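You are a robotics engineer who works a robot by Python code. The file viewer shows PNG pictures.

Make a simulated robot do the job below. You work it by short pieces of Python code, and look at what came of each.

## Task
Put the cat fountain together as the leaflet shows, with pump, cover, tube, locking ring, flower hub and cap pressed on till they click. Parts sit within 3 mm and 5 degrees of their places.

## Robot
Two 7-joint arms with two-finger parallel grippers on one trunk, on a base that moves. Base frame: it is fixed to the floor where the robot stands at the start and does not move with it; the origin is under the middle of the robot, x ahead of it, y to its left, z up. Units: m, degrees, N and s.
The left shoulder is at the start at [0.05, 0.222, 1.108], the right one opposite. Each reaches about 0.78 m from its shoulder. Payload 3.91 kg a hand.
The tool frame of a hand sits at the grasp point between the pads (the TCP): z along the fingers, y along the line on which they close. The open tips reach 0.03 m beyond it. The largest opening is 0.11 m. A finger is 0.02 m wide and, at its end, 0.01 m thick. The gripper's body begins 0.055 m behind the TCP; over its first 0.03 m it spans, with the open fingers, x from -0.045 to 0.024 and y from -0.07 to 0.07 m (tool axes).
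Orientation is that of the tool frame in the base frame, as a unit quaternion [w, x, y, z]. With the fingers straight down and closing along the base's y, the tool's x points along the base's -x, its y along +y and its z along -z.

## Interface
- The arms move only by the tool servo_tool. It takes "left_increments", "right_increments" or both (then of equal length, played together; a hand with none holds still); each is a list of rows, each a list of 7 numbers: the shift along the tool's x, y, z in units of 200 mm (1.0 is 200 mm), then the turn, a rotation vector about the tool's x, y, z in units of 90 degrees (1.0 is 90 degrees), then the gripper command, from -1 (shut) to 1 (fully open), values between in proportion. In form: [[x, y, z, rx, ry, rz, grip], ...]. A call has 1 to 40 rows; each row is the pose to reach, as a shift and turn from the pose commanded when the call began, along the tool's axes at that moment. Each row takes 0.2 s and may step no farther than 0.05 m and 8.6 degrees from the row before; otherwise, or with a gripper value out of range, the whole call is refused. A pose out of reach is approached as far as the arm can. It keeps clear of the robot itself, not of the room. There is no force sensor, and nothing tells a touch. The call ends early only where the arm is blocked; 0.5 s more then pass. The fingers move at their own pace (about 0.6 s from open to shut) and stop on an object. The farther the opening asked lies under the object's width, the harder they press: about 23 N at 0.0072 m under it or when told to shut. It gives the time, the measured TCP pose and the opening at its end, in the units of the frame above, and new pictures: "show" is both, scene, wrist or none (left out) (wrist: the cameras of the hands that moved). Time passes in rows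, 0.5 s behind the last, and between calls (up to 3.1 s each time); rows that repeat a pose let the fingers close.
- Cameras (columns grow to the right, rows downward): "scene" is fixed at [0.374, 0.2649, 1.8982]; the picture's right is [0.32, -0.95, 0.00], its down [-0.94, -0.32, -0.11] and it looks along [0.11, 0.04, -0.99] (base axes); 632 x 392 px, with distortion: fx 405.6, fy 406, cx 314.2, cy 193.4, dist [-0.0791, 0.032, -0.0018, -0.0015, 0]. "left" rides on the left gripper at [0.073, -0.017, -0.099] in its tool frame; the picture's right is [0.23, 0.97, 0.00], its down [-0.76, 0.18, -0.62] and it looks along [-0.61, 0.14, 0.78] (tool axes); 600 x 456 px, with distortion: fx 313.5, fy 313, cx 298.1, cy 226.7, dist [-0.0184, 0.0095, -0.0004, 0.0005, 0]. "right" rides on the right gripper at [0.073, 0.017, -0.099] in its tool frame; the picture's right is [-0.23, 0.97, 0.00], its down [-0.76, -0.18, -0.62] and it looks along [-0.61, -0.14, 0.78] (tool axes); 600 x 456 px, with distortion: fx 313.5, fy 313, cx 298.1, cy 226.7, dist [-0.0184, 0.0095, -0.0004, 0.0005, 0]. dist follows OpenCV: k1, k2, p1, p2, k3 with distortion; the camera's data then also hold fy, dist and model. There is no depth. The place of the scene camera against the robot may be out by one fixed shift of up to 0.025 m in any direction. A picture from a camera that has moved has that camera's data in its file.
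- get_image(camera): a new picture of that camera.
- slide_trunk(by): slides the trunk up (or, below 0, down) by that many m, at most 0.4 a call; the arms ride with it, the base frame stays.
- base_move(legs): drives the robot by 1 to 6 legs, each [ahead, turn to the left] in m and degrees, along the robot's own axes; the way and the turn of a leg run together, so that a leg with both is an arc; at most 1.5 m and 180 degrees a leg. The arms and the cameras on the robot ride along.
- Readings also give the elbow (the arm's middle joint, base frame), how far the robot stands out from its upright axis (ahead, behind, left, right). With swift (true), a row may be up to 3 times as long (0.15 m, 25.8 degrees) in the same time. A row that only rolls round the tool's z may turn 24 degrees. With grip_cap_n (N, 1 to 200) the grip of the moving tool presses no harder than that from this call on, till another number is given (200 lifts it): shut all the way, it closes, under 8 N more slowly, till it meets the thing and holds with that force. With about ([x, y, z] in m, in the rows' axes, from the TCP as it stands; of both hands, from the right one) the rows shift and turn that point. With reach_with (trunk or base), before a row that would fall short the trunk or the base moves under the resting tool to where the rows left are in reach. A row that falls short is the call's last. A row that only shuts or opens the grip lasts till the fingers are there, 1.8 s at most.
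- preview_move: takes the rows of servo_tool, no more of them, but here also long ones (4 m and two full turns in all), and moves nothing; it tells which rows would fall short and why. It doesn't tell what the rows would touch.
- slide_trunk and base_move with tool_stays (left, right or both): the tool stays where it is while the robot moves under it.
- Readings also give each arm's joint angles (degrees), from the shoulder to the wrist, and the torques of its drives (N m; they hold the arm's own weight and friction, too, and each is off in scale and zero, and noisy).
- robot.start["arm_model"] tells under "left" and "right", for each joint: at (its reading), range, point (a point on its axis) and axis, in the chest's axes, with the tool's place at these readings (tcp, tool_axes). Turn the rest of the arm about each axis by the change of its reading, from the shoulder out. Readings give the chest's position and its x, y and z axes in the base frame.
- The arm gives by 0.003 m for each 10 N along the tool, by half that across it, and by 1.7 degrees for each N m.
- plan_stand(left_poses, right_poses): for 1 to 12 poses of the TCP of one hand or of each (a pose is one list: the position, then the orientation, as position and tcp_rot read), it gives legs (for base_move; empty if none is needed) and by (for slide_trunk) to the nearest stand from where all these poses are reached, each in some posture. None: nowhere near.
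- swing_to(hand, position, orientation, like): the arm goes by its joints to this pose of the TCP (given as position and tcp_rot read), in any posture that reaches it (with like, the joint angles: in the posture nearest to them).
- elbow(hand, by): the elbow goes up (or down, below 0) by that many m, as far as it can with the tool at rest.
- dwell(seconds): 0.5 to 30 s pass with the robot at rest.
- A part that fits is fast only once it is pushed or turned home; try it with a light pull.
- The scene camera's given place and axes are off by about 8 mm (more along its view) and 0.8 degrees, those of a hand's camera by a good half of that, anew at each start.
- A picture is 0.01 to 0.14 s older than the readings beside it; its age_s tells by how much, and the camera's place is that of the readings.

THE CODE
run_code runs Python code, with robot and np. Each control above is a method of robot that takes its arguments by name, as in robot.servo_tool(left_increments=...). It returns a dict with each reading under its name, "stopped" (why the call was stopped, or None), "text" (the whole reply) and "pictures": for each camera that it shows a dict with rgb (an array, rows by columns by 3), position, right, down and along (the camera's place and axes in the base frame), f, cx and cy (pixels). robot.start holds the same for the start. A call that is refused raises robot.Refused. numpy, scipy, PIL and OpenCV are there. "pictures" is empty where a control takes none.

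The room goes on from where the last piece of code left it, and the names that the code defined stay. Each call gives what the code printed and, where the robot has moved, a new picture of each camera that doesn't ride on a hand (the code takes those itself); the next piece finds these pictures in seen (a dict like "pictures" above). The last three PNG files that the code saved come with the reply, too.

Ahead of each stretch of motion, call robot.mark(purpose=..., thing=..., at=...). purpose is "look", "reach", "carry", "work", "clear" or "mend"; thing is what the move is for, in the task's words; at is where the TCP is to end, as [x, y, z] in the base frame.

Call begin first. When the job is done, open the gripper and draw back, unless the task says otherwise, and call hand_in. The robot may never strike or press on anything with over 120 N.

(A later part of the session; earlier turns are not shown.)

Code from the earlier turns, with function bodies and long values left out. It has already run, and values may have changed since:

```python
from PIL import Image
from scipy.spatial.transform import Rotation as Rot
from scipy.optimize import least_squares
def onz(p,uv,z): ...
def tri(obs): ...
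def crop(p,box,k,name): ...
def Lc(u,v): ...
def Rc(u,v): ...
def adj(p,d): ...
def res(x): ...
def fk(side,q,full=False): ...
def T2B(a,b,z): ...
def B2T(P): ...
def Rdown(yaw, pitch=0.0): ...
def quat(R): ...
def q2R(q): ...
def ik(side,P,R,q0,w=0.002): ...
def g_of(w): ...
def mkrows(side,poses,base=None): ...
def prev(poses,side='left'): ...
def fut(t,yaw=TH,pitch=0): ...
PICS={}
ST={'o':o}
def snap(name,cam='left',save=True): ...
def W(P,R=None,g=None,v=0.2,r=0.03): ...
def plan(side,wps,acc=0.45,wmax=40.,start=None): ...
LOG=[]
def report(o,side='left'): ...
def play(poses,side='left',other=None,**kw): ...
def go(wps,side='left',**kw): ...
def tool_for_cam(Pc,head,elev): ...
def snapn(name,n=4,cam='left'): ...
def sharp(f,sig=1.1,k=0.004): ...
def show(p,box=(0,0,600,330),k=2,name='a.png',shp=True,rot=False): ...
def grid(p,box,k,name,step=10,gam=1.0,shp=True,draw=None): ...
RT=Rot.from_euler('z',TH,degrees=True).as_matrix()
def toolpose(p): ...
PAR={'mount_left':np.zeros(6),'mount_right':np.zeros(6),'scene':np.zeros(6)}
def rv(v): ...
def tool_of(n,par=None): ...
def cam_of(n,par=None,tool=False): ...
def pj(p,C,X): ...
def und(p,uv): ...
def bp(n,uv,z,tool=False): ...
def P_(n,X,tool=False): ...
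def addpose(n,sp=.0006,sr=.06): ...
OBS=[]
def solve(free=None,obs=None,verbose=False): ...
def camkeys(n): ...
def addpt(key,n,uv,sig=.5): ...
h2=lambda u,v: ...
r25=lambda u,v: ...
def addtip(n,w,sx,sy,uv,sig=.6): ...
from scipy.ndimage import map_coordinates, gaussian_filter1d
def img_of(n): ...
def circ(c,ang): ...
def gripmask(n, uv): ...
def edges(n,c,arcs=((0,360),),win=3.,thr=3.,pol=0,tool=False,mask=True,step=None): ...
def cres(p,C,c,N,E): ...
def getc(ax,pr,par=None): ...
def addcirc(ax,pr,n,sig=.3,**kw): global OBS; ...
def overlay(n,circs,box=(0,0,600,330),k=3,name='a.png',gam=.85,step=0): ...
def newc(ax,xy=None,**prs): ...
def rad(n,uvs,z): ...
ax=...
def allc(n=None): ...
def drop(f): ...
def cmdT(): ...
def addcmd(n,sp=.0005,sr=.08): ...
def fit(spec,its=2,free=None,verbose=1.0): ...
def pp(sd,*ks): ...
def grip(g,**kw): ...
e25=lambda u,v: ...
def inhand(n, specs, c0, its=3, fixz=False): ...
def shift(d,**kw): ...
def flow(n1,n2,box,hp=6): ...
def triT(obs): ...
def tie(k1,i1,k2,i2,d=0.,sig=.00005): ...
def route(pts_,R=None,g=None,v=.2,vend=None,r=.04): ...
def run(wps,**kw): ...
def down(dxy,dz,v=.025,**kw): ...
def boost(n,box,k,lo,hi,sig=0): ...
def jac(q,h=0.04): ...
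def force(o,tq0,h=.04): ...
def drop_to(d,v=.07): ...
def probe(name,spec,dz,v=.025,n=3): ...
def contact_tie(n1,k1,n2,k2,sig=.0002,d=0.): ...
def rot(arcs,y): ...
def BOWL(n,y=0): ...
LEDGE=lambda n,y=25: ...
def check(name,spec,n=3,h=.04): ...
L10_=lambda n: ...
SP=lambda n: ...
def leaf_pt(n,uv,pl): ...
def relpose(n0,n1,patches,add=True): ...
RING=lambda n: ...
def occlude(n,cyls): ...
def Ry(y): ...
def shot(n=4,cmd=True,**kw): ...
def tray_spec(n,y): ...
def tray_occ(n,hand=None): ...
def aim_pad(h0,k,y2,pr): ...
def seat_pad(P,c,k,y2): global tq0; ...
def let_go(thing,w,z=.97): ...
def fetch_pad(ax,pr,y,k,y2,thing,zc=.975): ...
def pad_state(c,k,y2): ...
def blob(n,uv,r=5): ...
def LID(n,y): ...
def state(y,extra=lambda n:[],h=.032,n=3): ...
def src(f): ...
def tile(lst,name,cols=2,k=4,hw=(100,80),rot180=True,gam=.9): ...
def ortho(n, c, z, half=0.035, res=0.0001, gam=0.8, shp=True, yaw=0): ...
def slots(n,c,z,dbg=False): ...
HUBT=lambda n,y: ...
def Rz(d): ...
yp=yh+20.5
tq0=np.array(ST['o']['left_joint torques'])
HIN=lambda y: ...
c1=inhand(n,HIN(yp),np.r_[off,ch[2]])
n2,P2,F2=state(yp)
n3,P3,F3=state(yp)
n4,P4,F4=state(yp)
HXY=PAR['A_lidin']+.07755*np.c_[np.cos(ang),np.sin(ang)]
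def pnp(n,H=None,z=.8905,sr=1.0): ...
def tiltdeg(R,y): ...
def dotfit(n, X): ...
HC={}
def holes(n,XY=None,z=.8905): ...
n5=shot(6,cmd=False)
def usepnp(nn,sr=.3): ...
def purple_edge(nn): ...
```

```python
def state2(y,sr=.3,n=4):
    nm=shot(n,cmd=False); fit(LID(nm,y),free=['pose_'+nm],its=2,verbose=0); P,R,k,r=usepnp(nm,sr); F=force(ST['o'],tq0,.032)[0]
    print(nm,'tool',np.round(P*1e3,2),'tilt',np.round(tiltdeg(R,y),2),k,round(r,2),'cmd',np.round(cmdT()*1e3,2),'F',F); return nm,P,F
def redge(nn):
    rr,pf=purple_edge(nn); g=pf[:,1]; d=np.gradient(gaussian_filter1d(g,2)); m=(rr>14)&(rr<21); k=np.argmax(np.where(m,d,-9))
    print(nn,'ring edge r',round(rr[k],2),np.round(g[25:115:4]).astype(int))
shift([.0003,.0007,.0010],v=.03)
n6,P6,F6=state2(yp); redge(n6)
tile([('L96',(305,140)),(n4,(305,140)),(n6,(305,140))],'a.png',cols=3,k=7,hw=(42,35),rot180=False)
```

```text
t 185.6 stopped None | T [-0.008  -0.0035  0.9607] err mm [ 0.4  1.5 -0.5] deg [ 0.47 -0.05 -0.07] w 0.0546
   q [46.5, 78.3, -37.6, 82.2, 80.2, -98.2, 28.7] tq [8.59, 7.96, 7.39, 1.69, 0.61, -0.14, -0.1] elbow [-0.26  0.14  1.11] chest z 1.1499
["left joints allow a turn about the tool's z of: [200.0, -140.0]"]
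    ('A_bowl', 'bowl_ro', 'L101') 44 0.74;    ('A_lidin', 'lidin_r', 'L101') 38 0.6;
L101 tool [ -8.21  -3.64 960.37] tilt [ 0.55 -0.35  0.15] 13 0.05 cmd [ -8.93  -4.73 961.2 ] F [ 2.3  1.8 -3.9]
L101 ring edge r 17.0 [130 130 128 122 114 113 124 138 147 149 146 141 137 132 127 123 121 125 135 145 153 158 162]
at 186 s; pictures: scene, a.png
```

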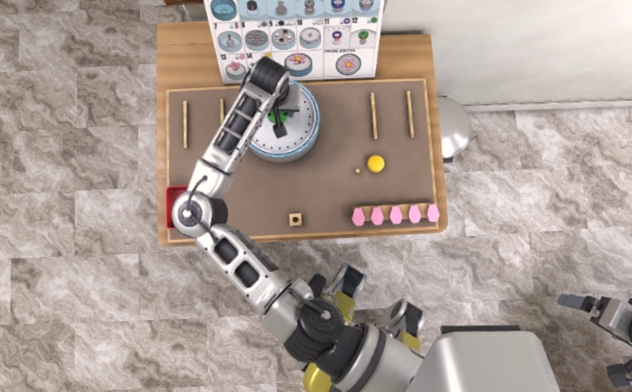

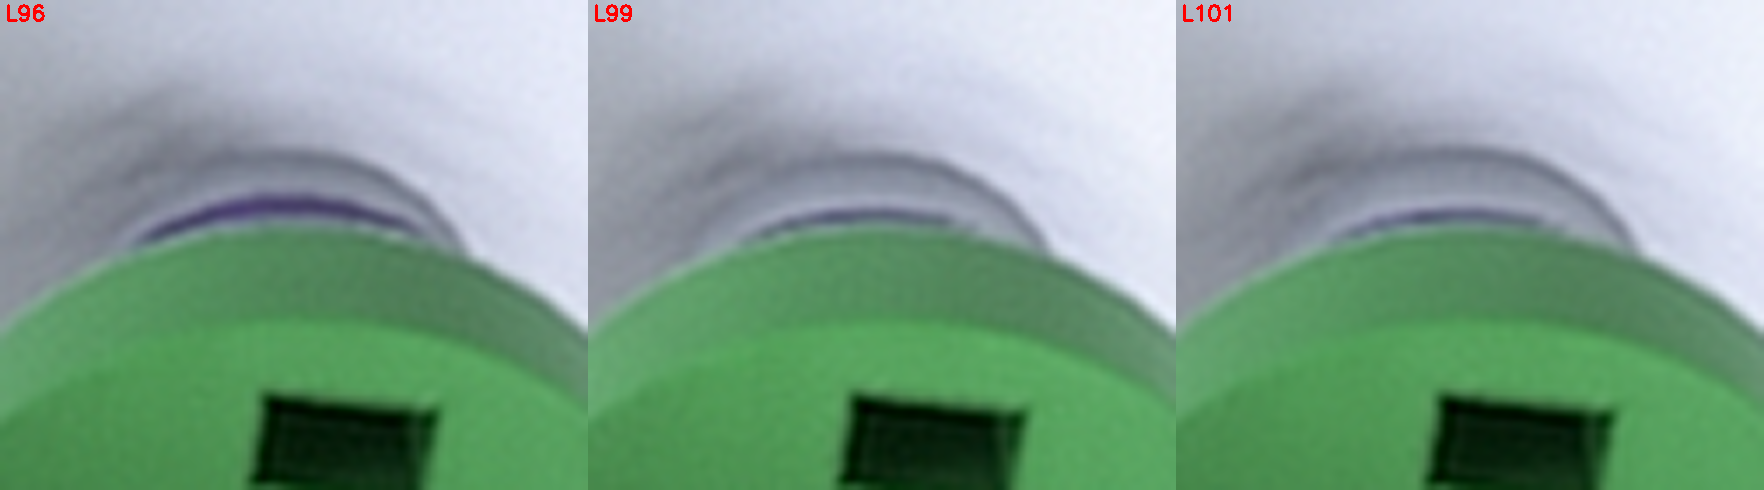

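```python
for i,(o,c) in enumerate(LOG):
    P=B2T(np.array(o['left_position'])); C=B2T(c[0])
    if np.hypot(P[0]+.008,P[1]+.004)<.03:
        e=(P-C)*1e3
        J=jac(o['left_joint angles'],.04)[:,:3]
        print(i,round(o['t'],1),np.round(P*1e3,1),'err',np.round(e,1),'w',round(o['left_width']*1e3,1),'tq',o['left_joint torques'])
print([(n,round(PICS[n].get('t',-1),1)) for n in PICS if 't' in PICS[n]])
print(PICS['L50'].keys())
```

```text
5 14.0 [ -8.7  -4.6 894.8] err [ 0.   0.1 -2.2] w 43.0 tq [7.59, 10.68, 6.44, 1.97, 0.05, 0.03, -0.06]
6 14.9 [ -7.9  -3.  863.2] err [ 0.5  1.1 -0.7] w 43.0 tq [7.43, 11.51, 6.35, 1.8, 0.09, 0.07, -0.08]
7 15.9 [ -8.1  -3.1 857.3] err [0.4 1.8 6.9] w 43.0 tq [3.33, 5.75, 2.23, 0.79, 0.07, 0.62, -0.05]
8 16.7 [ -8.   -3.1 857.4] err [ 0.5  1.4 -2.8] w 43.0 tq [9.21, 10.65, 6.96, 2.45, 0.3, 0.08, -0.13]
9 17.1 [ -8.   -3.1 857.4] err [ 0.5  1.4 -4.8] w 43.0 tq [10.9, 13.23, 8.64, 2.87, 0.25, -0.12, -0.1]
10 18.0 [ -7.9  -3.5 862.1] err [ 0.6  1.1 -0.1] w 56.2 tq [6.88, 10.4, 6.01, 1.81, 0.03, -0.05, -0.07]
13 26.3 [ -8.8  -3.2 900.9] err [-0.8  0.9 -2.1] w 21.0 tq [7.37, 11.45, 6.19, 2.2, 0.05, 0.06, -0.03]
14 27.1 [ -7.5  -2.5 888.8] err [-0.7  1.6 -0.5] w 21.0 tq [8.15, 10.76, 5.73, 1.78, -0.03, 0.08, -0.1]
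15 28.2 [-10.1  -4.3 884.6] err [-3.   0.2 10.1] w 21.0 tq [2.38, 4.93, 0.92, 0.11, -0.42, 1.08, -0.12]
16 29.2 [ -7.8  -4.2 886.9] err [-1.3 -0.1 -1.1] w 21.0 tq [7.14, 11.46, 6.21, 1.9, 0.1, 0.01, -0.08]
17 29.9 [ -8.6  -3.4 886.5] err [-2.1  0.7  5.5] w 21.0 tq [4.53, 8.02, 4.09, 1.22, -0.19, 0.44, -0.08]
18 31.1 [ -8.5  -3.4 886.5] err [-1.4  0.3  3.3] w 21.0 tq [5.51, 8.91, 4.82, 1.41, -0.11, 0.27, -0.09]
19 32.0 [ -8.9  -3.  886.5] err [-0.4 -0.5  2.4] w 21.0 tq [5.16, 11.07, 4.75, 1.7, -0.11, -0.45, -0.06]
20 33.3 [-11.1  -3.1 883.8] err [-1.1  0.7 -0.3] w 21.0 tq [8.0, 10.58, 6.24, 2.11, 0.07, -0.1, -0.09]
21 34.2 [-10.2  -3.4 874.6] err [-1.7  0.4 -0.1] w 21.0 tq [7.68, 10.61, 6.08, 1.87, -0.19, 0.6, -0.1]
22 36.2 [ -8.4  -2.8 904.1] err [ 0.1  0.9 -0.9] w 44.8 tq [7.84, 10.64, 6.15, 2.3, 0.05, -0.11, -0.08]
26 44.8 [ -7.6  -2.7 905.2] err [0.3 1.  0.2] w 42.2 tq [7.17, 8.28, 6.11, 1.37, 0.02, 0.09, -0.06]
27 45.7 [ -7.2  -4.6 880.7] err [ 0.7 -0.3  0.9] w 42.2 tq [7.02, 8.39, 6.28, 0.64, -0.06, 0.1, -0.1]
28 46.4 [ -8.4  -3.  874.6] err [-0.5  1.2 -0.7] w 42.2 tq [7.13, 8.33, 6.26, 0.87, -0.07, 0.11, -0.06]
29 47.1 [ -8.9  -4.3 872. ] err [-1.   0.   7.7] w 42.2 tq [2.0, 4.94, 2.08, 0.56, -0.16, 0.83, 0.03]
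30 47.8 [ -8.8  -4.3 872. ] err [-0.9 -0.  -4.8] w 42.2 tq [8.9, 10.37, 8.01, 1.24, -0.02, -0.03, -0.05]
31 48.5 [ -7.4  -4.  877.1] err [0.5 0.3 0.3] w 56.4 tq [7.88, 8.09, 6.11, 0.75, -0.01, -0.07, -0.1]
35 56.5 [ -9.3  -2.6 916.9] err [-1.2  1.2 -0.1] w 56.4 tq [7.43, 9.14, 6.13, 1.25, 0.08, 0.1, -0.09]
36 57.6 [ -8.9  -2.7 893.2] err [ 0.2  2.3 -0.2] w 56.4 tq [7.07, 8.84, 6.44, 0.99, -0.04, 0.13, -0.07]
37 59.0 [ -9.4  -4.6 861. ] err [-0.3  0.5  1.2] w 56.4 tq [6.23, 8.09, 5.35, 1.05, 0.04, 0.49, -0.07]
38 59.5 [-10.   -3.1 859.3] err [-0.9  2.  -0.5] w 72.5 tq [7.17, 8.87, 6.38, 1.18, 0.01, 0.03, -0.06]
42 68.9 [ -8.3  -1.5 920.2] err [-0.1  2.3 -1.8] w 66.0 tq [7.53, 6.11, 6.5, 0.72, 0.04, 0.03, -0.1]
43 70.2 [ -9.1  -3.1 889.8] err [-0.1  2.1 -1.4] w 66.0 tq [7.36, 7.08, 6.42, 0.86, 0.09, 0.08, -0.14]
44 71.4 [ -8.4  -4.9 862.4] err [ 0.6  0.3 -1. ] w 66.0 tq [7.12, 7.03, 5.64, 1.06, -0.1, 0.07, -0.04]
45 71.8 [ -8.8  -4.2 862.4] err [ 0.2 -0.  -0.5] w 66.0 tq [7.09, 7.91, 6.24, 0.52, 0.04, 0.04, -0.12]
46 72.4 [ -9.1  -2.7 861.9] err [-0.1  1.5 -1. ] w 82.1 tq [7.39, 7.83, 6.46, 0.65, 0.11, -0.05, -0.09]
49 80.2 [ -8.6  -2.7 945.9] err [-0.3  1.1  0.9] w 19.0 tq [7.39, 6.07, 6.49, 0.55, 0.06, -0.03, -0.12]
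50 81.3 [ -9.8  -1.9 921. ] err [-0.9  2.6 -0.5] w 19.0 tq [7.29, 6.58, 6.46, 1.08, -0.08, 0.04, -0.01]
51 82.4 [ -9.4  -3.3 914.5] err [-0.5  1.1  7.7] w 19.0 tq [2.41, 3.32, 1.91, 0.94, 0.08, 0.45, -0.04]
52 83.2 [ -8.9  -3.3 914.6] err [-0.1  1.2 -5.8] w 19.0 tq [10.09, 8.22, 9.1, 0.94, -0.01, -0.13, -0.08]
53 84.0 [ -8.5  -2.2 926.8] err [ 0.4  2.3 -0.6] w 19.0 tq [7.67, 6.41, 6.61, 0.6, -0.02, -0.08, -0.05]
54 84.8 [-10.   -3.6 918.3] err [-0.7  0.8 -0.6] w 19.0 tq [6.99, 7.09, 6.45, 1.02, 0.06, 0.14, -0.05]
55 85.6 [ -9.4  -3.5 914.9] err [-0.1  0.9  9.4] w 19.0 tq [1.12, 2.76, 1.59, 0.39, -0.06, 0.67, -0.07]
56 86.4 [ -9.   -4.  918.1] err [0.4 0.4 0.1] w 19.0 tq [7.42, 6.52, 6.42, 0.78, 0.0, 0.03, -0.04]
57 87.6 [-10.3  -4.4 951.9] err [-1.  -0.  -0.1] w 19.0 tq [7.94, 6.33, 6.64, 1.02, -0.04, -0.06, -0.05]
58 89.0 [ -8.6  -3.5 918.7] err [0.1 0.8 0.1] w 19.0 tq [7.08, 6.24, 6.84, 0.33, -0.02, 0.11, -0.1]
59 89.9 [ -8.9  -2.8 915.1] err [-0.3  1.5 10.1] w 19.0 tq [0.74, 2.15, 0.72, 0.24, -0.03, 0.68, -0.01]
60 90.8 [ -9.   -2.3 918. ] err [-0.4  2.1  0. ] w 19.0 tq [7.44, 6.25, 6.08, 0.37, 0.03, 0.04, -0.09]
61 91.3 [ -8.8  -3.1 917.6] err [-0.2  1.2  2.6] w 19.0 tq [6.0, 5.65, 5.22, 0.32, -0.01, 0.13, -0.12]
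62 92.0 [ -9.8  -3.8 914.4] err [-1.1  0.5 -0.6] w 25.1 tq [7.99, 6.26, 6.46, 0.93, -0.03, 0.0, -0.07]
63 93.5 [ -6.9  -3.9 889.9] err [ 1.3  0.4 12.4] w 25.1 tq [-0.03, 2.05, 0.03, -0.17, -0.2, 0.69, -0.07]
64 94.5 [ -8.8  -1.4 892.8] err [-0.6  3.  -0.7] w 25.1 tq [8.0, 7.56, 6.6, 1.1, 0.07, -0.01, -0.04]
65 95.6 [ -8.9  -1.8 893.2] err [-0.6  2.5 -0.3] w 19.2 tq [6.05, 8.25, 5.64, 0.03, -0.3, -0.07, -0.16]
66 96.1 [ -8.7  -1.7 893.2] err [-0.5  2.6 -2.7] w 19.2 tq [8.36, 9.96, 6.96, 0.12, -0.46, -0.59, -0.08]
67 98.0 [ -7.9  -2.5 975.5] err [0.4 1.8 0.5] w 50.3 tq [7.8, 5.1, 6.51, 0.64, -0.04, -0.05, -0.12]
71 105.2 [ -8.3  -2.5 977.3] err [-0.3  1.  -0.7] w 32.6 tq [7.57, 6.56, 6.53, 0.84, -0.07, 0.12, -0.1]
72 106.2 [ -7.9  -3.4 962.5] err [ 0.5  1.3 -0.6] w 32.6 tq [7.49, 7.02, 6.53, 1.16, -0.02, 0.13, -0.05]
73 108.1 [ -8.2  -2.7 905.1] err [0.4 1.9 1.6] w 32.6 tq [6.47, 6.04, 5.35, 0.21, -0.07, 0.22, -0.14]
74 110.2 [-10.3  -3.7 970.9] err [-1.7  0.9 -1.1] w 55.8 tq [7.7, 6.37, 6.55, 0.93, 0.02, -0.08, -0.06]
100 159.0 [ -7.3  -2.7 975.4] err [-0.1  1.   0.4] w 33.1 tq [8.18, 7.85, 6.76, 1.44, 0.0, -0.04, -0.05]
101 160.0 [ -6.2  -2.2 957.5] err [ 1.   1.7 -1.3] w 33.1 tq [7.84, 8.41, 6.67, 1.42, 0.11, 0.07, -0.07]
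102 161.2 [ -7.1  -2.6 923.7] err [0.3 1.3 1.5] w 33.1 tq [6.54, 8.81, 5.61, 1.45, -0.03, 0.13, -0.04]
103 161.8 [ -6.6  -2.  921.5] err [ 0.8  1.8 -0.7] w 47.1 tq [7.15, 8.26, 6.34, 1.24, 0.06, 0.07, -0.07]
106 168.7 [ -9.   -4.1 979.6] err [-1.1 -0.1 -0.4] w 37.0 tq [7.13, 8.26, 6.11, 1.58, 0.09, 0.1, -0.02]
107 169.9 [ -8.5  -3.3 953.6] err [-0.9  0.8 -0.2] w 37.0 tq [7.24, 8.22, 6.29, 1.41, 0.0, 0.05, -0.03]
108 171.6 [ -7.7  -2.7 934.2] err [-0.1  1.4 11. ] w 37.0 tq [1.81, 4.32, 1.34, 0.0, -0.12, 0.35, -0.15]
109 172.3 [ -7.4  -2.7 934. ] err [ 0.2  1.4 -2. ] w 36.9 tq [9.54, 9.89, 8.29, 1.31, -0.06, -0.17, -0.15]
110 173.6 [ -7.3  -3.4 935.6] err [ 0.3  0.7 -0.4] w 50.7 tq [7.09, 8.42, 6.28, 0.98, 0.01, 0.09, -0.1]
114 182.3 [ -8.8  -2.8 970.5] err [-0.2  1.8  0.5] w 54.6 tq [7.09, 8.83, 6.11, 1.63, -0.03, 0.08, -0.03]
115 183.1 [ -9.5  -4.2 959.8] err [-0.3  1.2 -0.2] w 54.6 tq [7.12, 8.4, 5.96, 1.62, 0.46, -0.19, -0.09]
116 183.9 [ -8.8  -3.9 955.8] err [ 0.4  1.5 12.3] w 54.6 tq [-0.32, 3.13, 0.26, 0.85, 0.71, 0.41, -0.01]
117 184.9 [ -8.7  -2.7 957.2] err [ 0.5  2.7 -1. ] w 54.6 tq [7.3, 7.88, 6.08, 2.41, 0.62, 0.13, -0.02]
118 185.2 [ -9.3  -4.3 958.4] err [-0.1  1.1 -1.8] w 54.6 tq [7.87, 8.09, 6.64, 2.27, 0.83, -0.08, -0.04]
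119 185.6 [ -8.   -3.5 960.7] err [ 0.9  1.2 -0.5] w 54.6 tq [8.59, 7.96, 7.39, 1.69, 0.61, -0.14, -0.1]
[]
dict_keys(['position', 'right', 'down', 'along', 'f', 'cx', 'cy', 'fy', 'dist', 'model', 'age_s', 'rgb', 'cam', 'tcp', 'cmd', 'q', 'w', 'f32', 'TP', 'lin', 'gm'])
at 186 s; pictures: none, as the robot has not moved
```

```python
for i in range(44,62):
    nn='L%d'%i; p=PICS[nn]
    print(nn,'read',np.round(p['TP'][0]*1e3,1),'fit',np.round(tool_of(nn)[0]*1e3,1),'cmd',np.round(B2T(p['cmd'][0])*1e3,1),'w',p['w'],'tilt',np.round(tiltdeg(tool_of(nn)[1],10),2))
print({k:np.round(v*1e3,1).tolist() for k,v in PAR.items() if not k.startswith(('pose','A_','B_'))})
tile([('L%d'%i,(305,150)) for i in range(46,58)],'a.png',cols=4,k=3,hw=(75,85),rot180=False,gam=.8)
```

```text
L44 read [-142.1 -202.   866.1] fit [-141.8 -202.7  866. ] cmd [-141.5 -203.6  866.5] w 0.019 tilt [ 0.03 -0.11  0.06]
L45 read [ -8.6  -2.9 945.1] fit [ -8.5  -3.  944.5] cmd [ -8.2  -3.7 945. ] w 0.019 tilt [ 0.05 -0.11  0.09]
L46 read [ -9.1  -2.6 921.2] fit [ -9.3  -3.2 920.9] cmd [ -8.8  -4.4 921.5] w 0.019 tilt [-0.04 -0.09  0.13]
L47 read [ -9.3  -3.8 915.4] fit [ -9.4  -3.7 915.8] cmd [ -8.8  -4.4 906.8] w 0.019 tilt [-0.07 -0.49  0.24]
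L48 read [ -8.7  -3.4 917.3] fit [-10.2  -4.1 919.4] cmd [ -8.8  -4.4 920.4] w 0.019 tilt [ 0.24 -0.37  0.1 ]
L49 read [ -8.9  -3.7 917.2] fit [ -9.   -3.6 920.5] cmd [ -8.8  -4.4 920.4] w 0.019 tilt [-0.01 -0.15  0.08]
L50 read [ -8.6  -3.4 927. ] fit [ -8.7  -3.9 927.1] cmd [ -8.8  -4.4 927.4] w 0.019 tilt [ 0.06 -0.11  0.1 ]
L51 read [ -9.7  -4.1 918.2] fit [ -9.2  -3.8 918.3] cmd [ -9.3  -4.4 918.9] w 0.019 tilt [ 0.01 -0.03  0.12]
L52 read [ -9.4  -3.2 915.7] fit [ -9.6  -3.7 915.5] cmd [ -9.3  -4.4 905.5] w 0.019 tilt [-0.06 -0.43  0.24]
L53 read [ -9.   -4.4 917.3] fit [ -9.2  -3.7 917.7] cmd [ -9.3  -4.4 918. ] w 0.019 tilt [-0.04 -0.1   0.06]
L54 read [ -9.9  -4.3 951.8] fit [ -9.4  -3.7 951.6] cmd [ -9.3  -4.4 952. ] w 0.019 tilt [ 0.03 -0.17  0.14]
L55 read [ -8.   -3.7 918.5] fit [ -8.4  -3.5 918. ] cmd [ -8.6  -4.3 918.6] w 0.019 tilt [ 0.02 -0.07  0.09]
L56 read [ -9.   -3.1 915.1] fit [ -9.   -3.4 915.6] cmd [ -8.6  -4.3 905. ] w 0.019 tilt [-0.06 -0.47  0.23]
L57 read [ -8.2  -2.9 918.4] fit [ -8.8  -3.5 917.8] cmd [ -8.6  -4.3 918. ] w 0.019 tilt [ 0.04 -0.05  0.18]
L58 read [ -7.6  -3.9 889.9] fit [ -7.9  -3.2 890.1] cmd [ -8.2  -4.3 877.5] w 0.0251 tilt [-0.08 -0.21  0.29]
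L59 read [ -8.6  -2.5 893.4] fit [ -8.4  -3.5 893.2] cmd [ -8.2  -4.3 893.5] w 0.0192 tilt [-0.    0.1   0.15]
L60 read [ -8.5  -2.5 893.4] fit [ -8.4  -3.4 893.2] cmd [ -8.2  -4.3 895.9] w 0.0192 tilt [-0.02  0.17  0.13]
L61 read [ -7.5  -3.1 975.5] fit [ -8.7  -2.9 974.7] cmd [ -8.2  -4.3 975. ] w 0.0503 tilt [-0.01  0.04  0.17]
{'mount_left': [5.9, -3.4, -0.8, -1.3, -6.7, 5.3], 'mount_right': [-3.7, 0.8, 5.3, -7.5, 1.6, 2.2], 'scene': [0.4, -7.5, -18.9, -0.2, 13.9, 0.3], 'white1': [-262.5, 167.5, 820.9], 'white2': [-262.3, 97.2, 820.6], 'black1': [-174.9, 168.1, 818.5], 'black2': [-176.1, 98.1, 820.3], 'pump': [-261.3, 26.9, 835.6], 'imp': [-260.9, -32.9, 837.0], 'purple': [-122.0, 170.1, 819.5], 'trayhub': [9.0, 203.8, 840.3], 'lidhub': [10.3, -307.3, 835.7], 'tube': [-138.3, -203.7, 871.4], 'cage': [-134.3, -345.2, 841.4], 'cover': [-205.3, -249.1, 841.6], 'hub': [-246.4, -91.9, 848.1], 'cFL': [-302.9, 302.1, 810.1], 'cFR': [-299.7, -409.7, 808.2], 'finger': [9.6, 29.5, 0.8], 'bowl_ro': [896.4, 101.6], 'seat_o': [822.3, 27.5], 'seat_i': [822.1, 22.3], 'pump_h': [835.5, 7.1], 'pump_t': [833.6, 19.1], 'pump_s': [829.5, 21.8], 'pump_b': [811.0, 21.9], 'white_t': [821.7, 22.3], 'black_t': [821.9, 21.9], 'ring_o': [820.1, 18.5], 'ring_i': [818.9, 10.5], 'tray_ho': [842.0, 17.0], 'tray_hi': [842.2, 10.0], 'lid_ho': [835.6, 17.0], 'lid_hi': [836.2, 10.2], 'hub_t': [831.8, 28.1], 'blue_o': [837.2, 29.2], 'blue_i': [837.0, 22.5], 'cage_o': [846.5, 34.5], 'cage_i': [846.5, 30.2], 'cmdoff': [-0.1, 0.8, -0.4, 0.2, 0.2, 0.4], 'pumpin_h': [843.7, 7.1], 'pumpin_s': [837.7, 21.7], 'ledge_i': [863.9, 86.9], 'rim_i': [896.6, 98.5], 'mat': [810.8, 0.0], 'cov_t': [831.1, 22.0], 'cov_b': [810.9, 22.0], 'cov_s': [841.5, 5.7], 'blue_ob': [810.8, 29.1], 'blue_ib': [810.8, 22.7], 'lid_r': [833.8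, 93.6], 'covin_t': [858.9, 22.1], 'cage_ob': [810.7, 34.5], 'cage_ib': [810.7, 30.1], 'tube_i': [876.3, 6.1], 'tube_o': [876.1, 9.3], 'tube_b': [811.2, 9.6], 'cap_b': [810.6, 21.8], 'sl_t': [849.4, 29.2], 'sl_b': [823.5, 29.1], 'sl_i': [849.7, 22.4], 'tubein_i': [926.1, 6.2], 'cagein_o': [854.8, 34.5], 'pk_o': [826.0, 27.3], 'pk_i': [829.1, 22.3], 'tray_e': [824.1, 93.4], 'tray_hb': [824.1, 17.0], 'pkin_i': [873.1, 22.3], 'ring_b': [810.8, 18.5], 'lidin_r': [899.7, 93.6], 'lidin_ho': [901.8, 17.0]}
at 186 s; pictures: a.png
```

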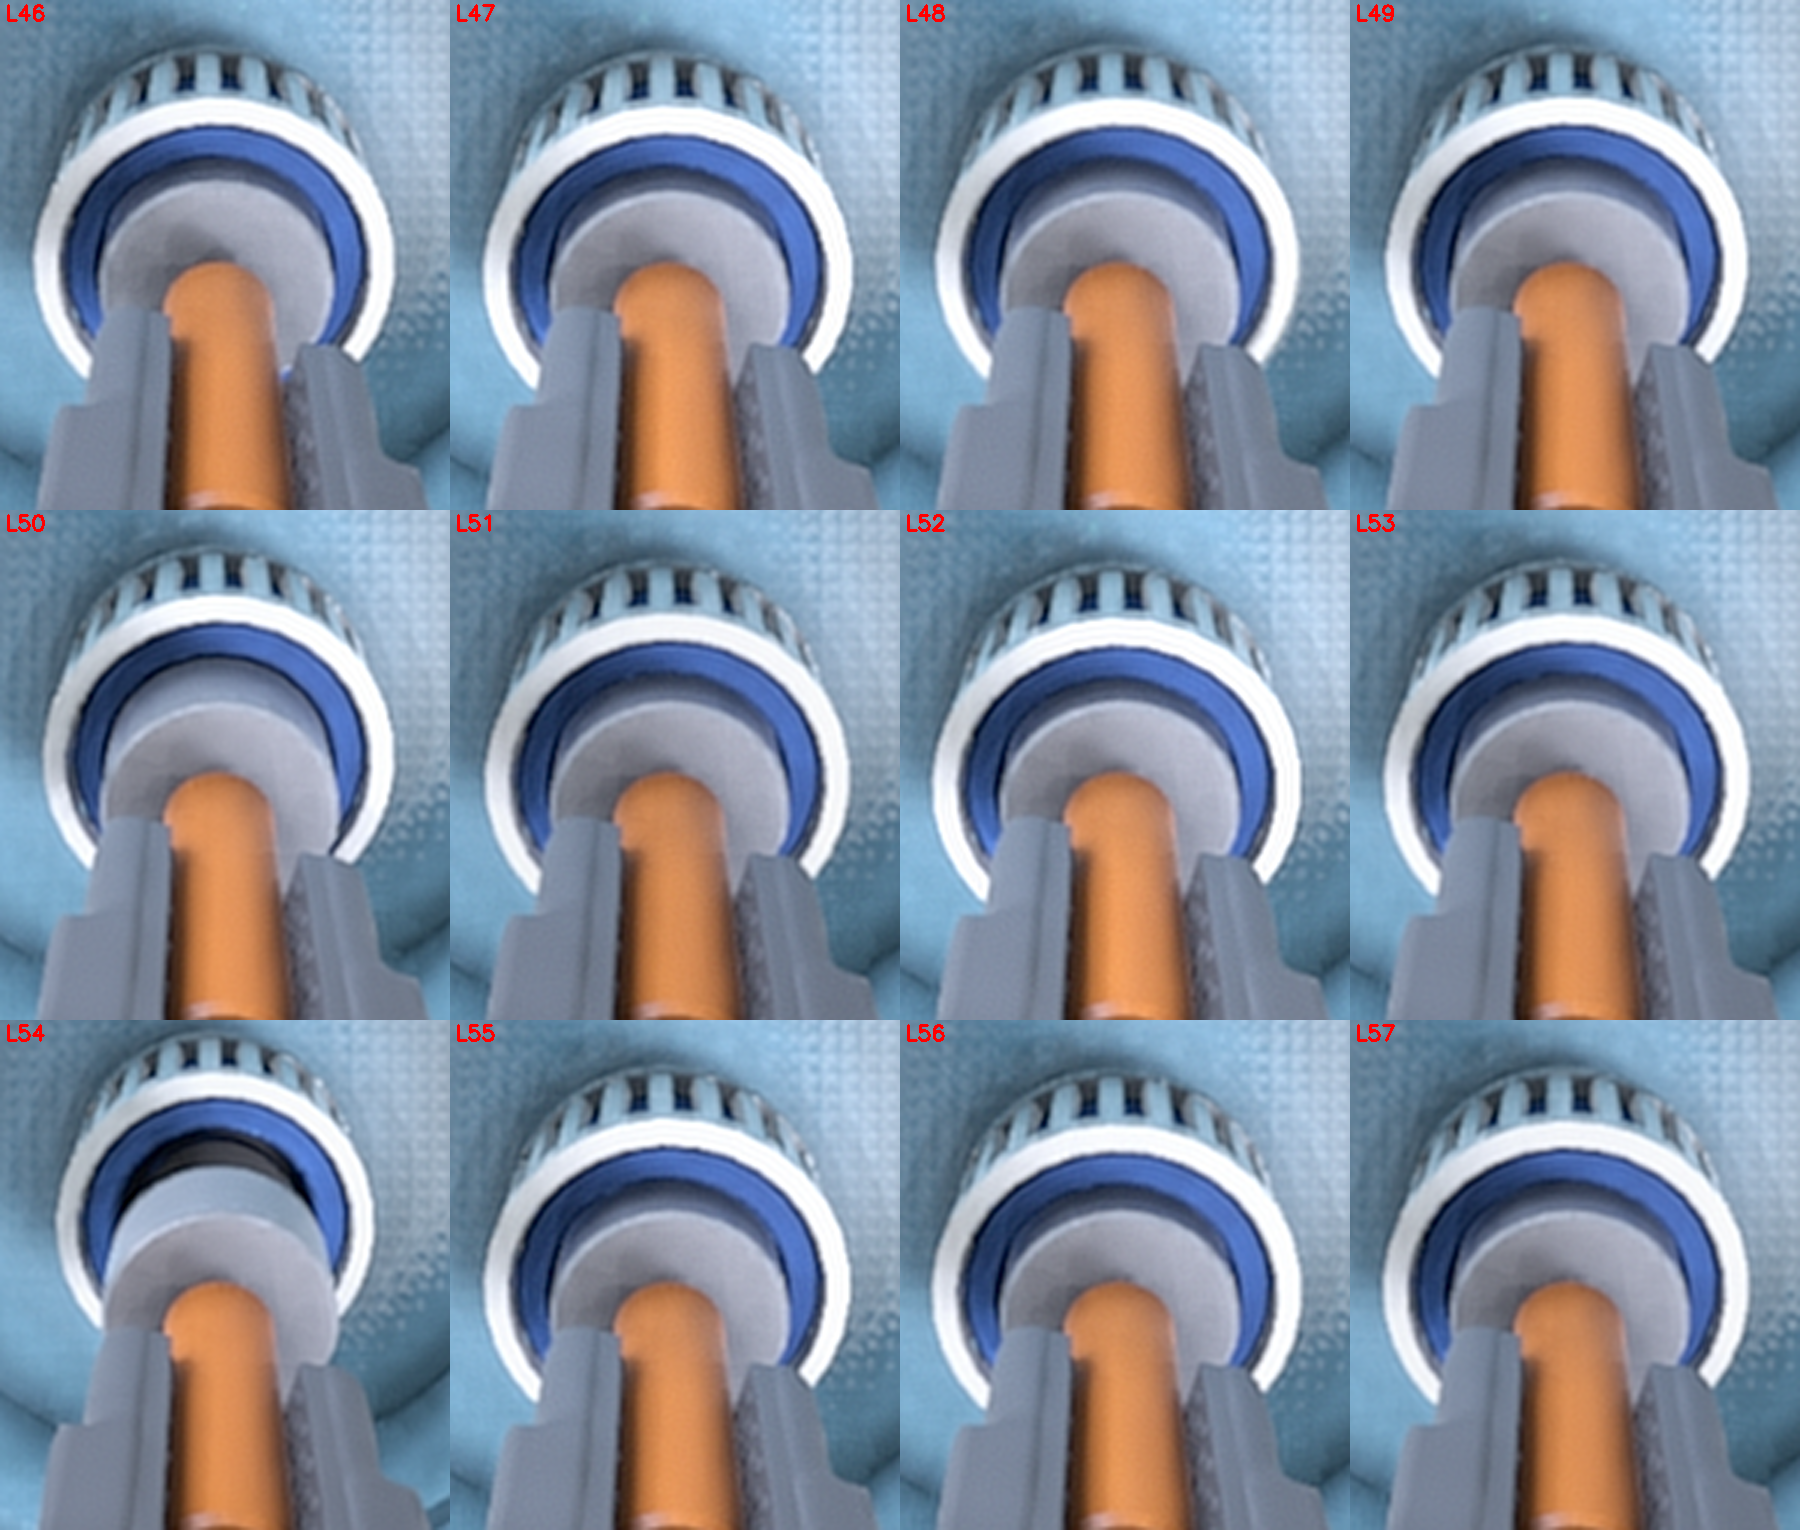

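```python
robot.mark(purpose='mend',thing='tube',at=list(map(float,T2B(*cmdT()[:2],.9662))))
shift([0,.0002,.0050],v=.03)
n7=shot(4,cmd=False); fit(LID(n7,yp)[:1],free=['pose_'+n7],its=3); Pb=tool_of(n7)[0].copy()
P7,R7,k,r=usepnp(n7); print('against the bowl',np.round(Pb*1e3,2),'against the lid',np.round(P7*1e3,2),np.round(tiltdeg(R7,yp),2),k,r,'cmd',cmdT(),force(ST['o'],tq0,.032)[0]); redge(n7)
show(PICS[n6],(100,0,500,300),2.2,'a.png'); show(PICS[n7],(100,0,500,300),2.2,'b.png')
Image.fromarray(np.hstack([np.array(Image.open('a.png')),np.array(Image.open('b.png'))])).save('a.png'); import os; os.remove('b.png')
```

```text
t 186.3 stopped None | T [-0.0089 -0.0043  0.9651] err mm [-0.   0.3 -1.1] deg [ 0.    0.   -0.07] w 0.0546
   q [47.1, 78.3, -37.3, 82.1, 80.5, -99.1, 28.6] tq [9.19, 8.8, 7.4, 1.14, -0.09, -0.05, -0.05] elbow [-0.26  0.14  1.11] chest z 1.1499
["left joints allow a turn about the tool's z of: [200.0, -140.0]"]
    ('A_bowl', 'bowl_ro', 'L102') 42 2.14;
against the bowl [ -8.23  -3.94 964.96] against the lid [ -8.12  -3.88 960.33] [ 0.7  -0.27  0.1 ] 4 0.04171464616651537 cmd [-0.0089 -0.0045  0.9662] [ 0.2 -0.5 -4.3]
L102 ring edge r 17.1 [133 132 131 125 117 115 125 140 150 151 149 144 139 134 129 124 123 128 138 149 156 161 165]
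at 186 s; pictures: scene, a.png
```

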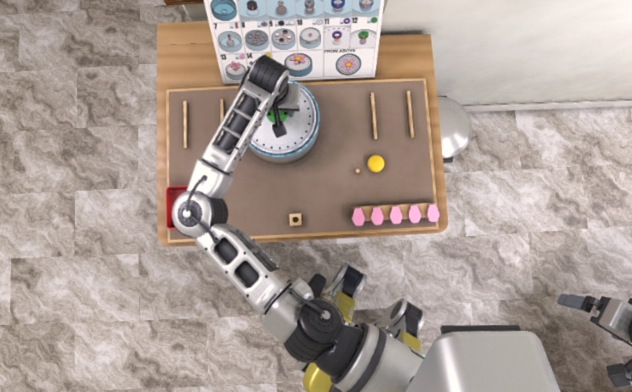

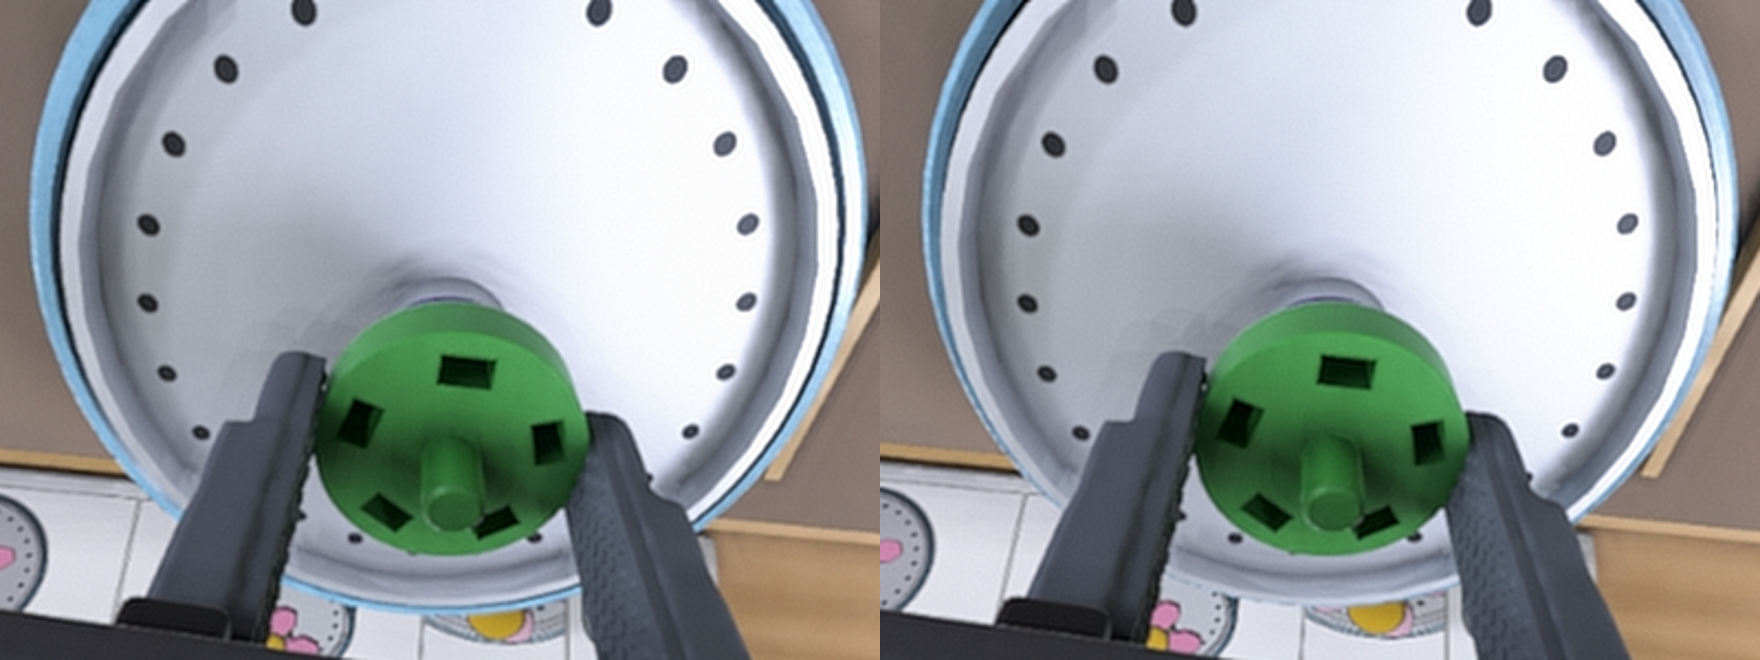

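```python
Rt_=RT@Rot.from_rotvec(np.radians([.45,-.05,0])).as_matrix()@RT.T@Ry(yp)
robot.mark(purpose='mend',thing='cover',at=list(map(float,T2B(-.0088,-.0044,.9565))))
go([W(T2B(-.0088,-.0044,.9610),Rt_,v=.03,r=.002),W(T2B(-.0088,-.0044,.9385),Rt_,v=.03)])
n8,P8,F8=state2(yp); redge(n8); c_=inhand(n8,HIN(yp),c1); print('hub top',np.round((P8+c_)*1e3,2))
```

```text
t 187.7 stopped None | T [-0.0102 -0.0049  0.9531] err mm [-1.1 -1.  14.6] deg [-0.08 -0.99 -0.08] w 0.0545
   q [45.0, 78.5, -37.5, 82.5, 80.3, -96.1, 28.9] tq [-2.03, 5.33, -1.46, -0.99, -0.76, -0.13, 0.0] elbow [-0.26  0.14  1.11] chest z 1.151
["left joints allow a turn about the tool's z of: [200.0, -140.0]"]
    ('A_bowl', 'bowl_ro', 'L103') 48 1.6;    ('A_lidin', 'lidin_r', 'L103') 22 0.59;
L103 tool [ -7.8   -3.66 952.5 ] tilt [ 0.01 -0.8  -0.3 ] 3 0.03 cmd [ -8.8  -4.4 938.5] F [-1.5 -3.5 25.2]
L103 ring edge r 17.3 [135 135 133 127 113 103 108 128 146 155 155 151 147 142 137 133 128 124 124 130 139 147 153]
in hand mm [ -3.99  -0.44 -11.5 ] rms 3.04 [38]
hub top [-11.79  -4.1  941.  ]
at 188 s; pictures: scene
```

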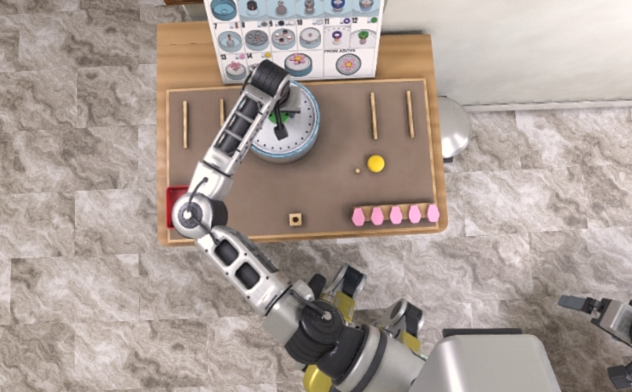

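```python
n9=shot(4,cmd=False); fit(LID(n9,yp),free=['pose_'+n9],its=3); print(np.round(tool_of(n9)[0]*1e3,2))
def holes_try(nn):
    HC.pop(nn,None); return holes(nn)
print(list(holes_try(n8)),list(holes_try(n9)),list(holes_try(n7)))
a=grid(PICS[n8],(100,0,500,300),2.2,None,step=0,draw=[(P_(n8,np.c_[HXY,np.full(24,.8905)]),(255,0,0))])
b=grid(PICS[n9],(100,0,500,300),2.2,None,step=0,draw=[(P_(n9,np.c_[HXY,np.full(24,.8905)]),(255,0,0))])
c_=grid(PICS[n2],(100,0,500,300),2.2,None,step=0,draw=[(P_(n2,np.c_[HXY,np.full(24,.8905)]),(255,0,0))])
d_=grid(PICS[n7],(100,0,500,300),2.2,None,step=0,draw=[(P_(n7,np.c_[HXY,np.full(24,.8905)]),(255,0,0))])
Image.fromarray(np.vstack([np.hstack([a,b]),np.hstack([c_,d_])])).save('a.png')
```

```text
('A_bowl', 'bowl_ro', 'L104') 48 1.59;    ('A_lidin', 'lidin_r', 'L104') 22 0.59;
[ -9.3   -5.57 954.39]
[5, 6, 7, 8, 9, 10, 15, 16, 17, 18, 19] [5, 6, 7] [5, 6, 7, 8, 9, 10, 15, 16, 17, 18, 19, 20, 23]
at 188 s; pictures: a.png
```

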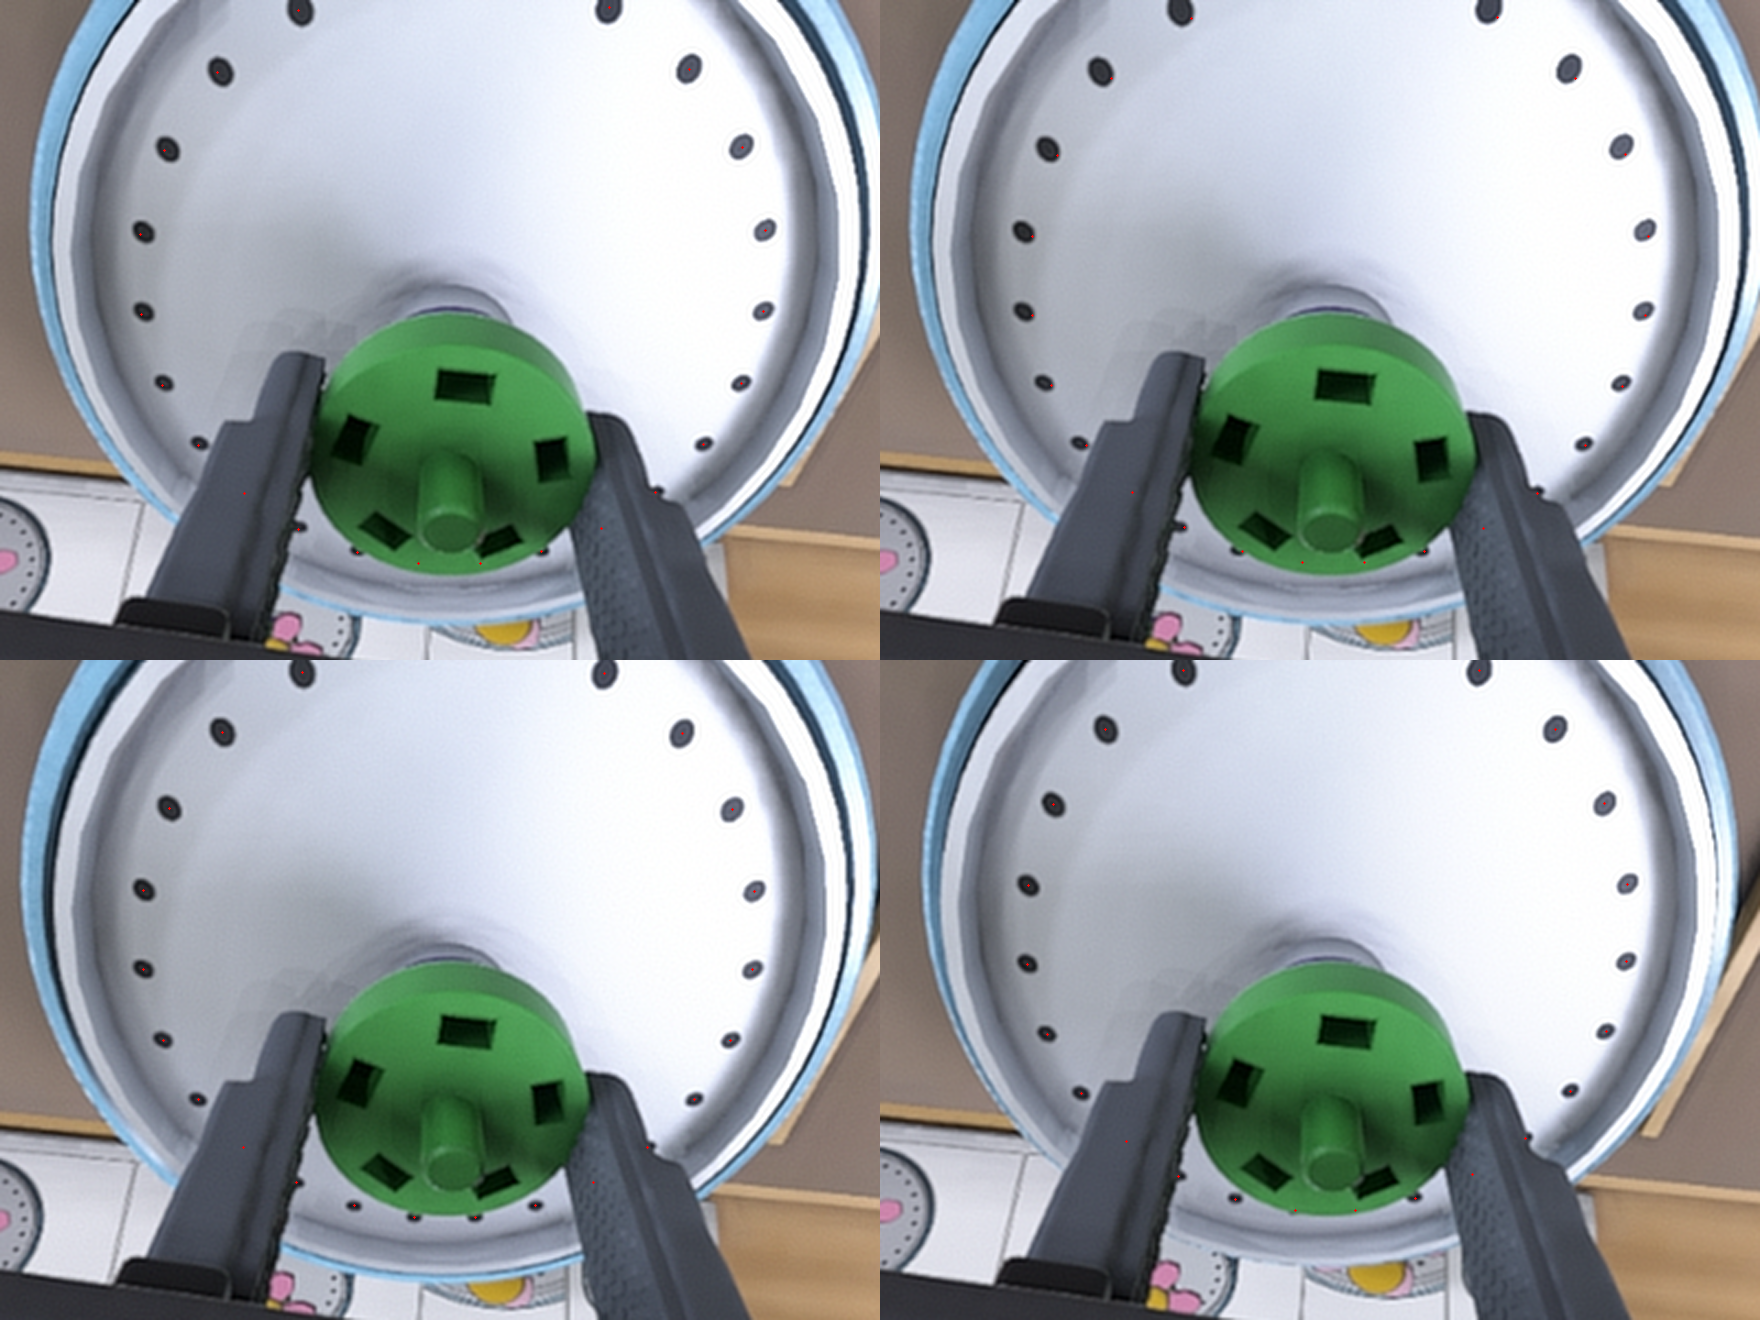

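```python
def bowlpose(nn,y,its=4):
    drop(lambda l:l[0]=='c' and l[-1]==nn)
    PAR['pose_'+nn]=np.zeros(6)
    for w_ in (6,4,3,2.5):
        addcirc('A_bowl','bowl_ro',nn,arcs=rot(((50,150),(215,310)),y),win=w_,pol=-1); solve(free=['pose_'+nn])
    r=[o_[1](PAR) for o_ in OBS if o_[2][0]=='c' and o_[2][-1]==nn][0]
    return tool_of(nn),len(r),float(np.sqrt((r**2).mean()))
def lidpose(nn):
    # lid's centre (at the holes' height) and tilt, given the hand's pose
    H=HC[nn]; ids=list(H); U=np.array([H[i] for i in ids]); X0=np.c_[HXY[ids]-PAR['A_lidin'],np.zeros(len(ids))]
    f=lambda x:(P_(nn,np.r_[PAR['A_lidin'],.8905]+x[:3]+X0@rv(x[3:]).T)-U).ravel()/.1
    so=least_squares(f,np.zeros(6),loss='soft_l1',x_scale=.001); return np.round(so.x[:3]*1e3,2),np.round(np.degrees(so.x[3:]),2)
for nn,z0 in (('L96',-.0169),(n2,-.0167),(n6,-.0168),(n7,-.0168),(n8,-.010)):
    (P,R),k,r=bowlpose(nn,yp); print(nn,'tool',np.round(P*1e3,2),np.round(tiltdeg(R,yp),2),k,round(r,2),'lid shift,tilt',*lidpose(nn))
    c_=inhand(nn,HIN(yp),np.r_[.0009,.0006,z0]); c_=inhand(nn,HIN(yp),c_);c_=inhand(nn,HIN(yp),c_); print('   hub top',np.round((P+c_)*1e3,2))
overlay(n8,[np.r_[P+c_,PAR['hub_t'][1]],getc('A_bowl','bowl_ro')],(80,0,520,300),3.5)
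```

```text
L96 tool [ -8.34  -3.85 960.39] [ 0.23 -0.23 -0.1 ] 47 0.68 lid shift,tilt [ 0.16 -0.07 -0.5 ] [ 0.    0.13 -0.12]
in hand mm [  0.91   0.47 -17.02] rms 1.0 [66]
in hand mm [  0.92   0.47 -17.03] rms 1.0 [66]
in hand mm [  0.92   0.47 -17.04] rms 1.0 [66]
   hub top [ -7.42  -3.38 943.36]
L97 tool [ -8.62  -3.91 955.83] [ 0.47 -0.59  0.04] 47 1.41 lid shift,tilt [-0.06 -0.24 -0.66] [-0.07  0.09 -0.26]
in hand mm [  0.9    0.59 -16.78] rms 1.0 [63]
in hand mm [  0.9    0.59 -16.79] rms 1.0 [63]
in hand mm [  0.9    0.59 -16.79] rms 1.0 [63]
   hub top [ -7.72  -3.32 939.04]
L101 tool [ -8.1   -3.89 959.93] [ 0.46 -0.22 -0.15] 47 0.64 lid shift,tilt [-0.05 -0.35 -0.44] [-0.09  0.14 -0.3 ]
in hand mm [  0.98   0.55 -17.07] rms 1.1 [66]
in hand mm [  0.99   0.55 -17.1 ] rms 1.11 [66]
in hand mm [  0.99   0.55 -17.1 ] rms 1.11 [66]
   hub top [ -7.11  -3.34 942.83]
L102 tool [ -7.17  -3.78 966.81] [ 0.1  -0.1  -0.12] 46 2.12 lid shift,tilt [ 0.72 -0.64  6.4 ] [-0.72  0.35 -0.26]
in hand mm [  1.06   0.39 -17.24] rms 1.14 [66]
in hand mm [  1.08   0.39 -17.28] rms 1.14 [66]
in hand mm [  1.08   0.39 -17.28] rms 1.14 [66]
   hub top [ -6.08  -3.39 949.53]
L103 tool [ -8.99  -5.98 954.07] [ 0.1  -0.95 -0.01] 48 1.01 lid shift,tilt [-0.93 -2.06  0.67] [ 0.66 -0.45  0.3 ]
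in hand mm [-0.08  0.45 -9.39] rms 1.08 [66]
in hand mm [-0.11  0.45 -9.35] rms 1.07 [66]
in hand mm [-0.11  0.45 -9.34] rms 1.07 [66]
   hub top [ -9.11  -5.53 944.73]
at 188 s; pictures: a.png
```

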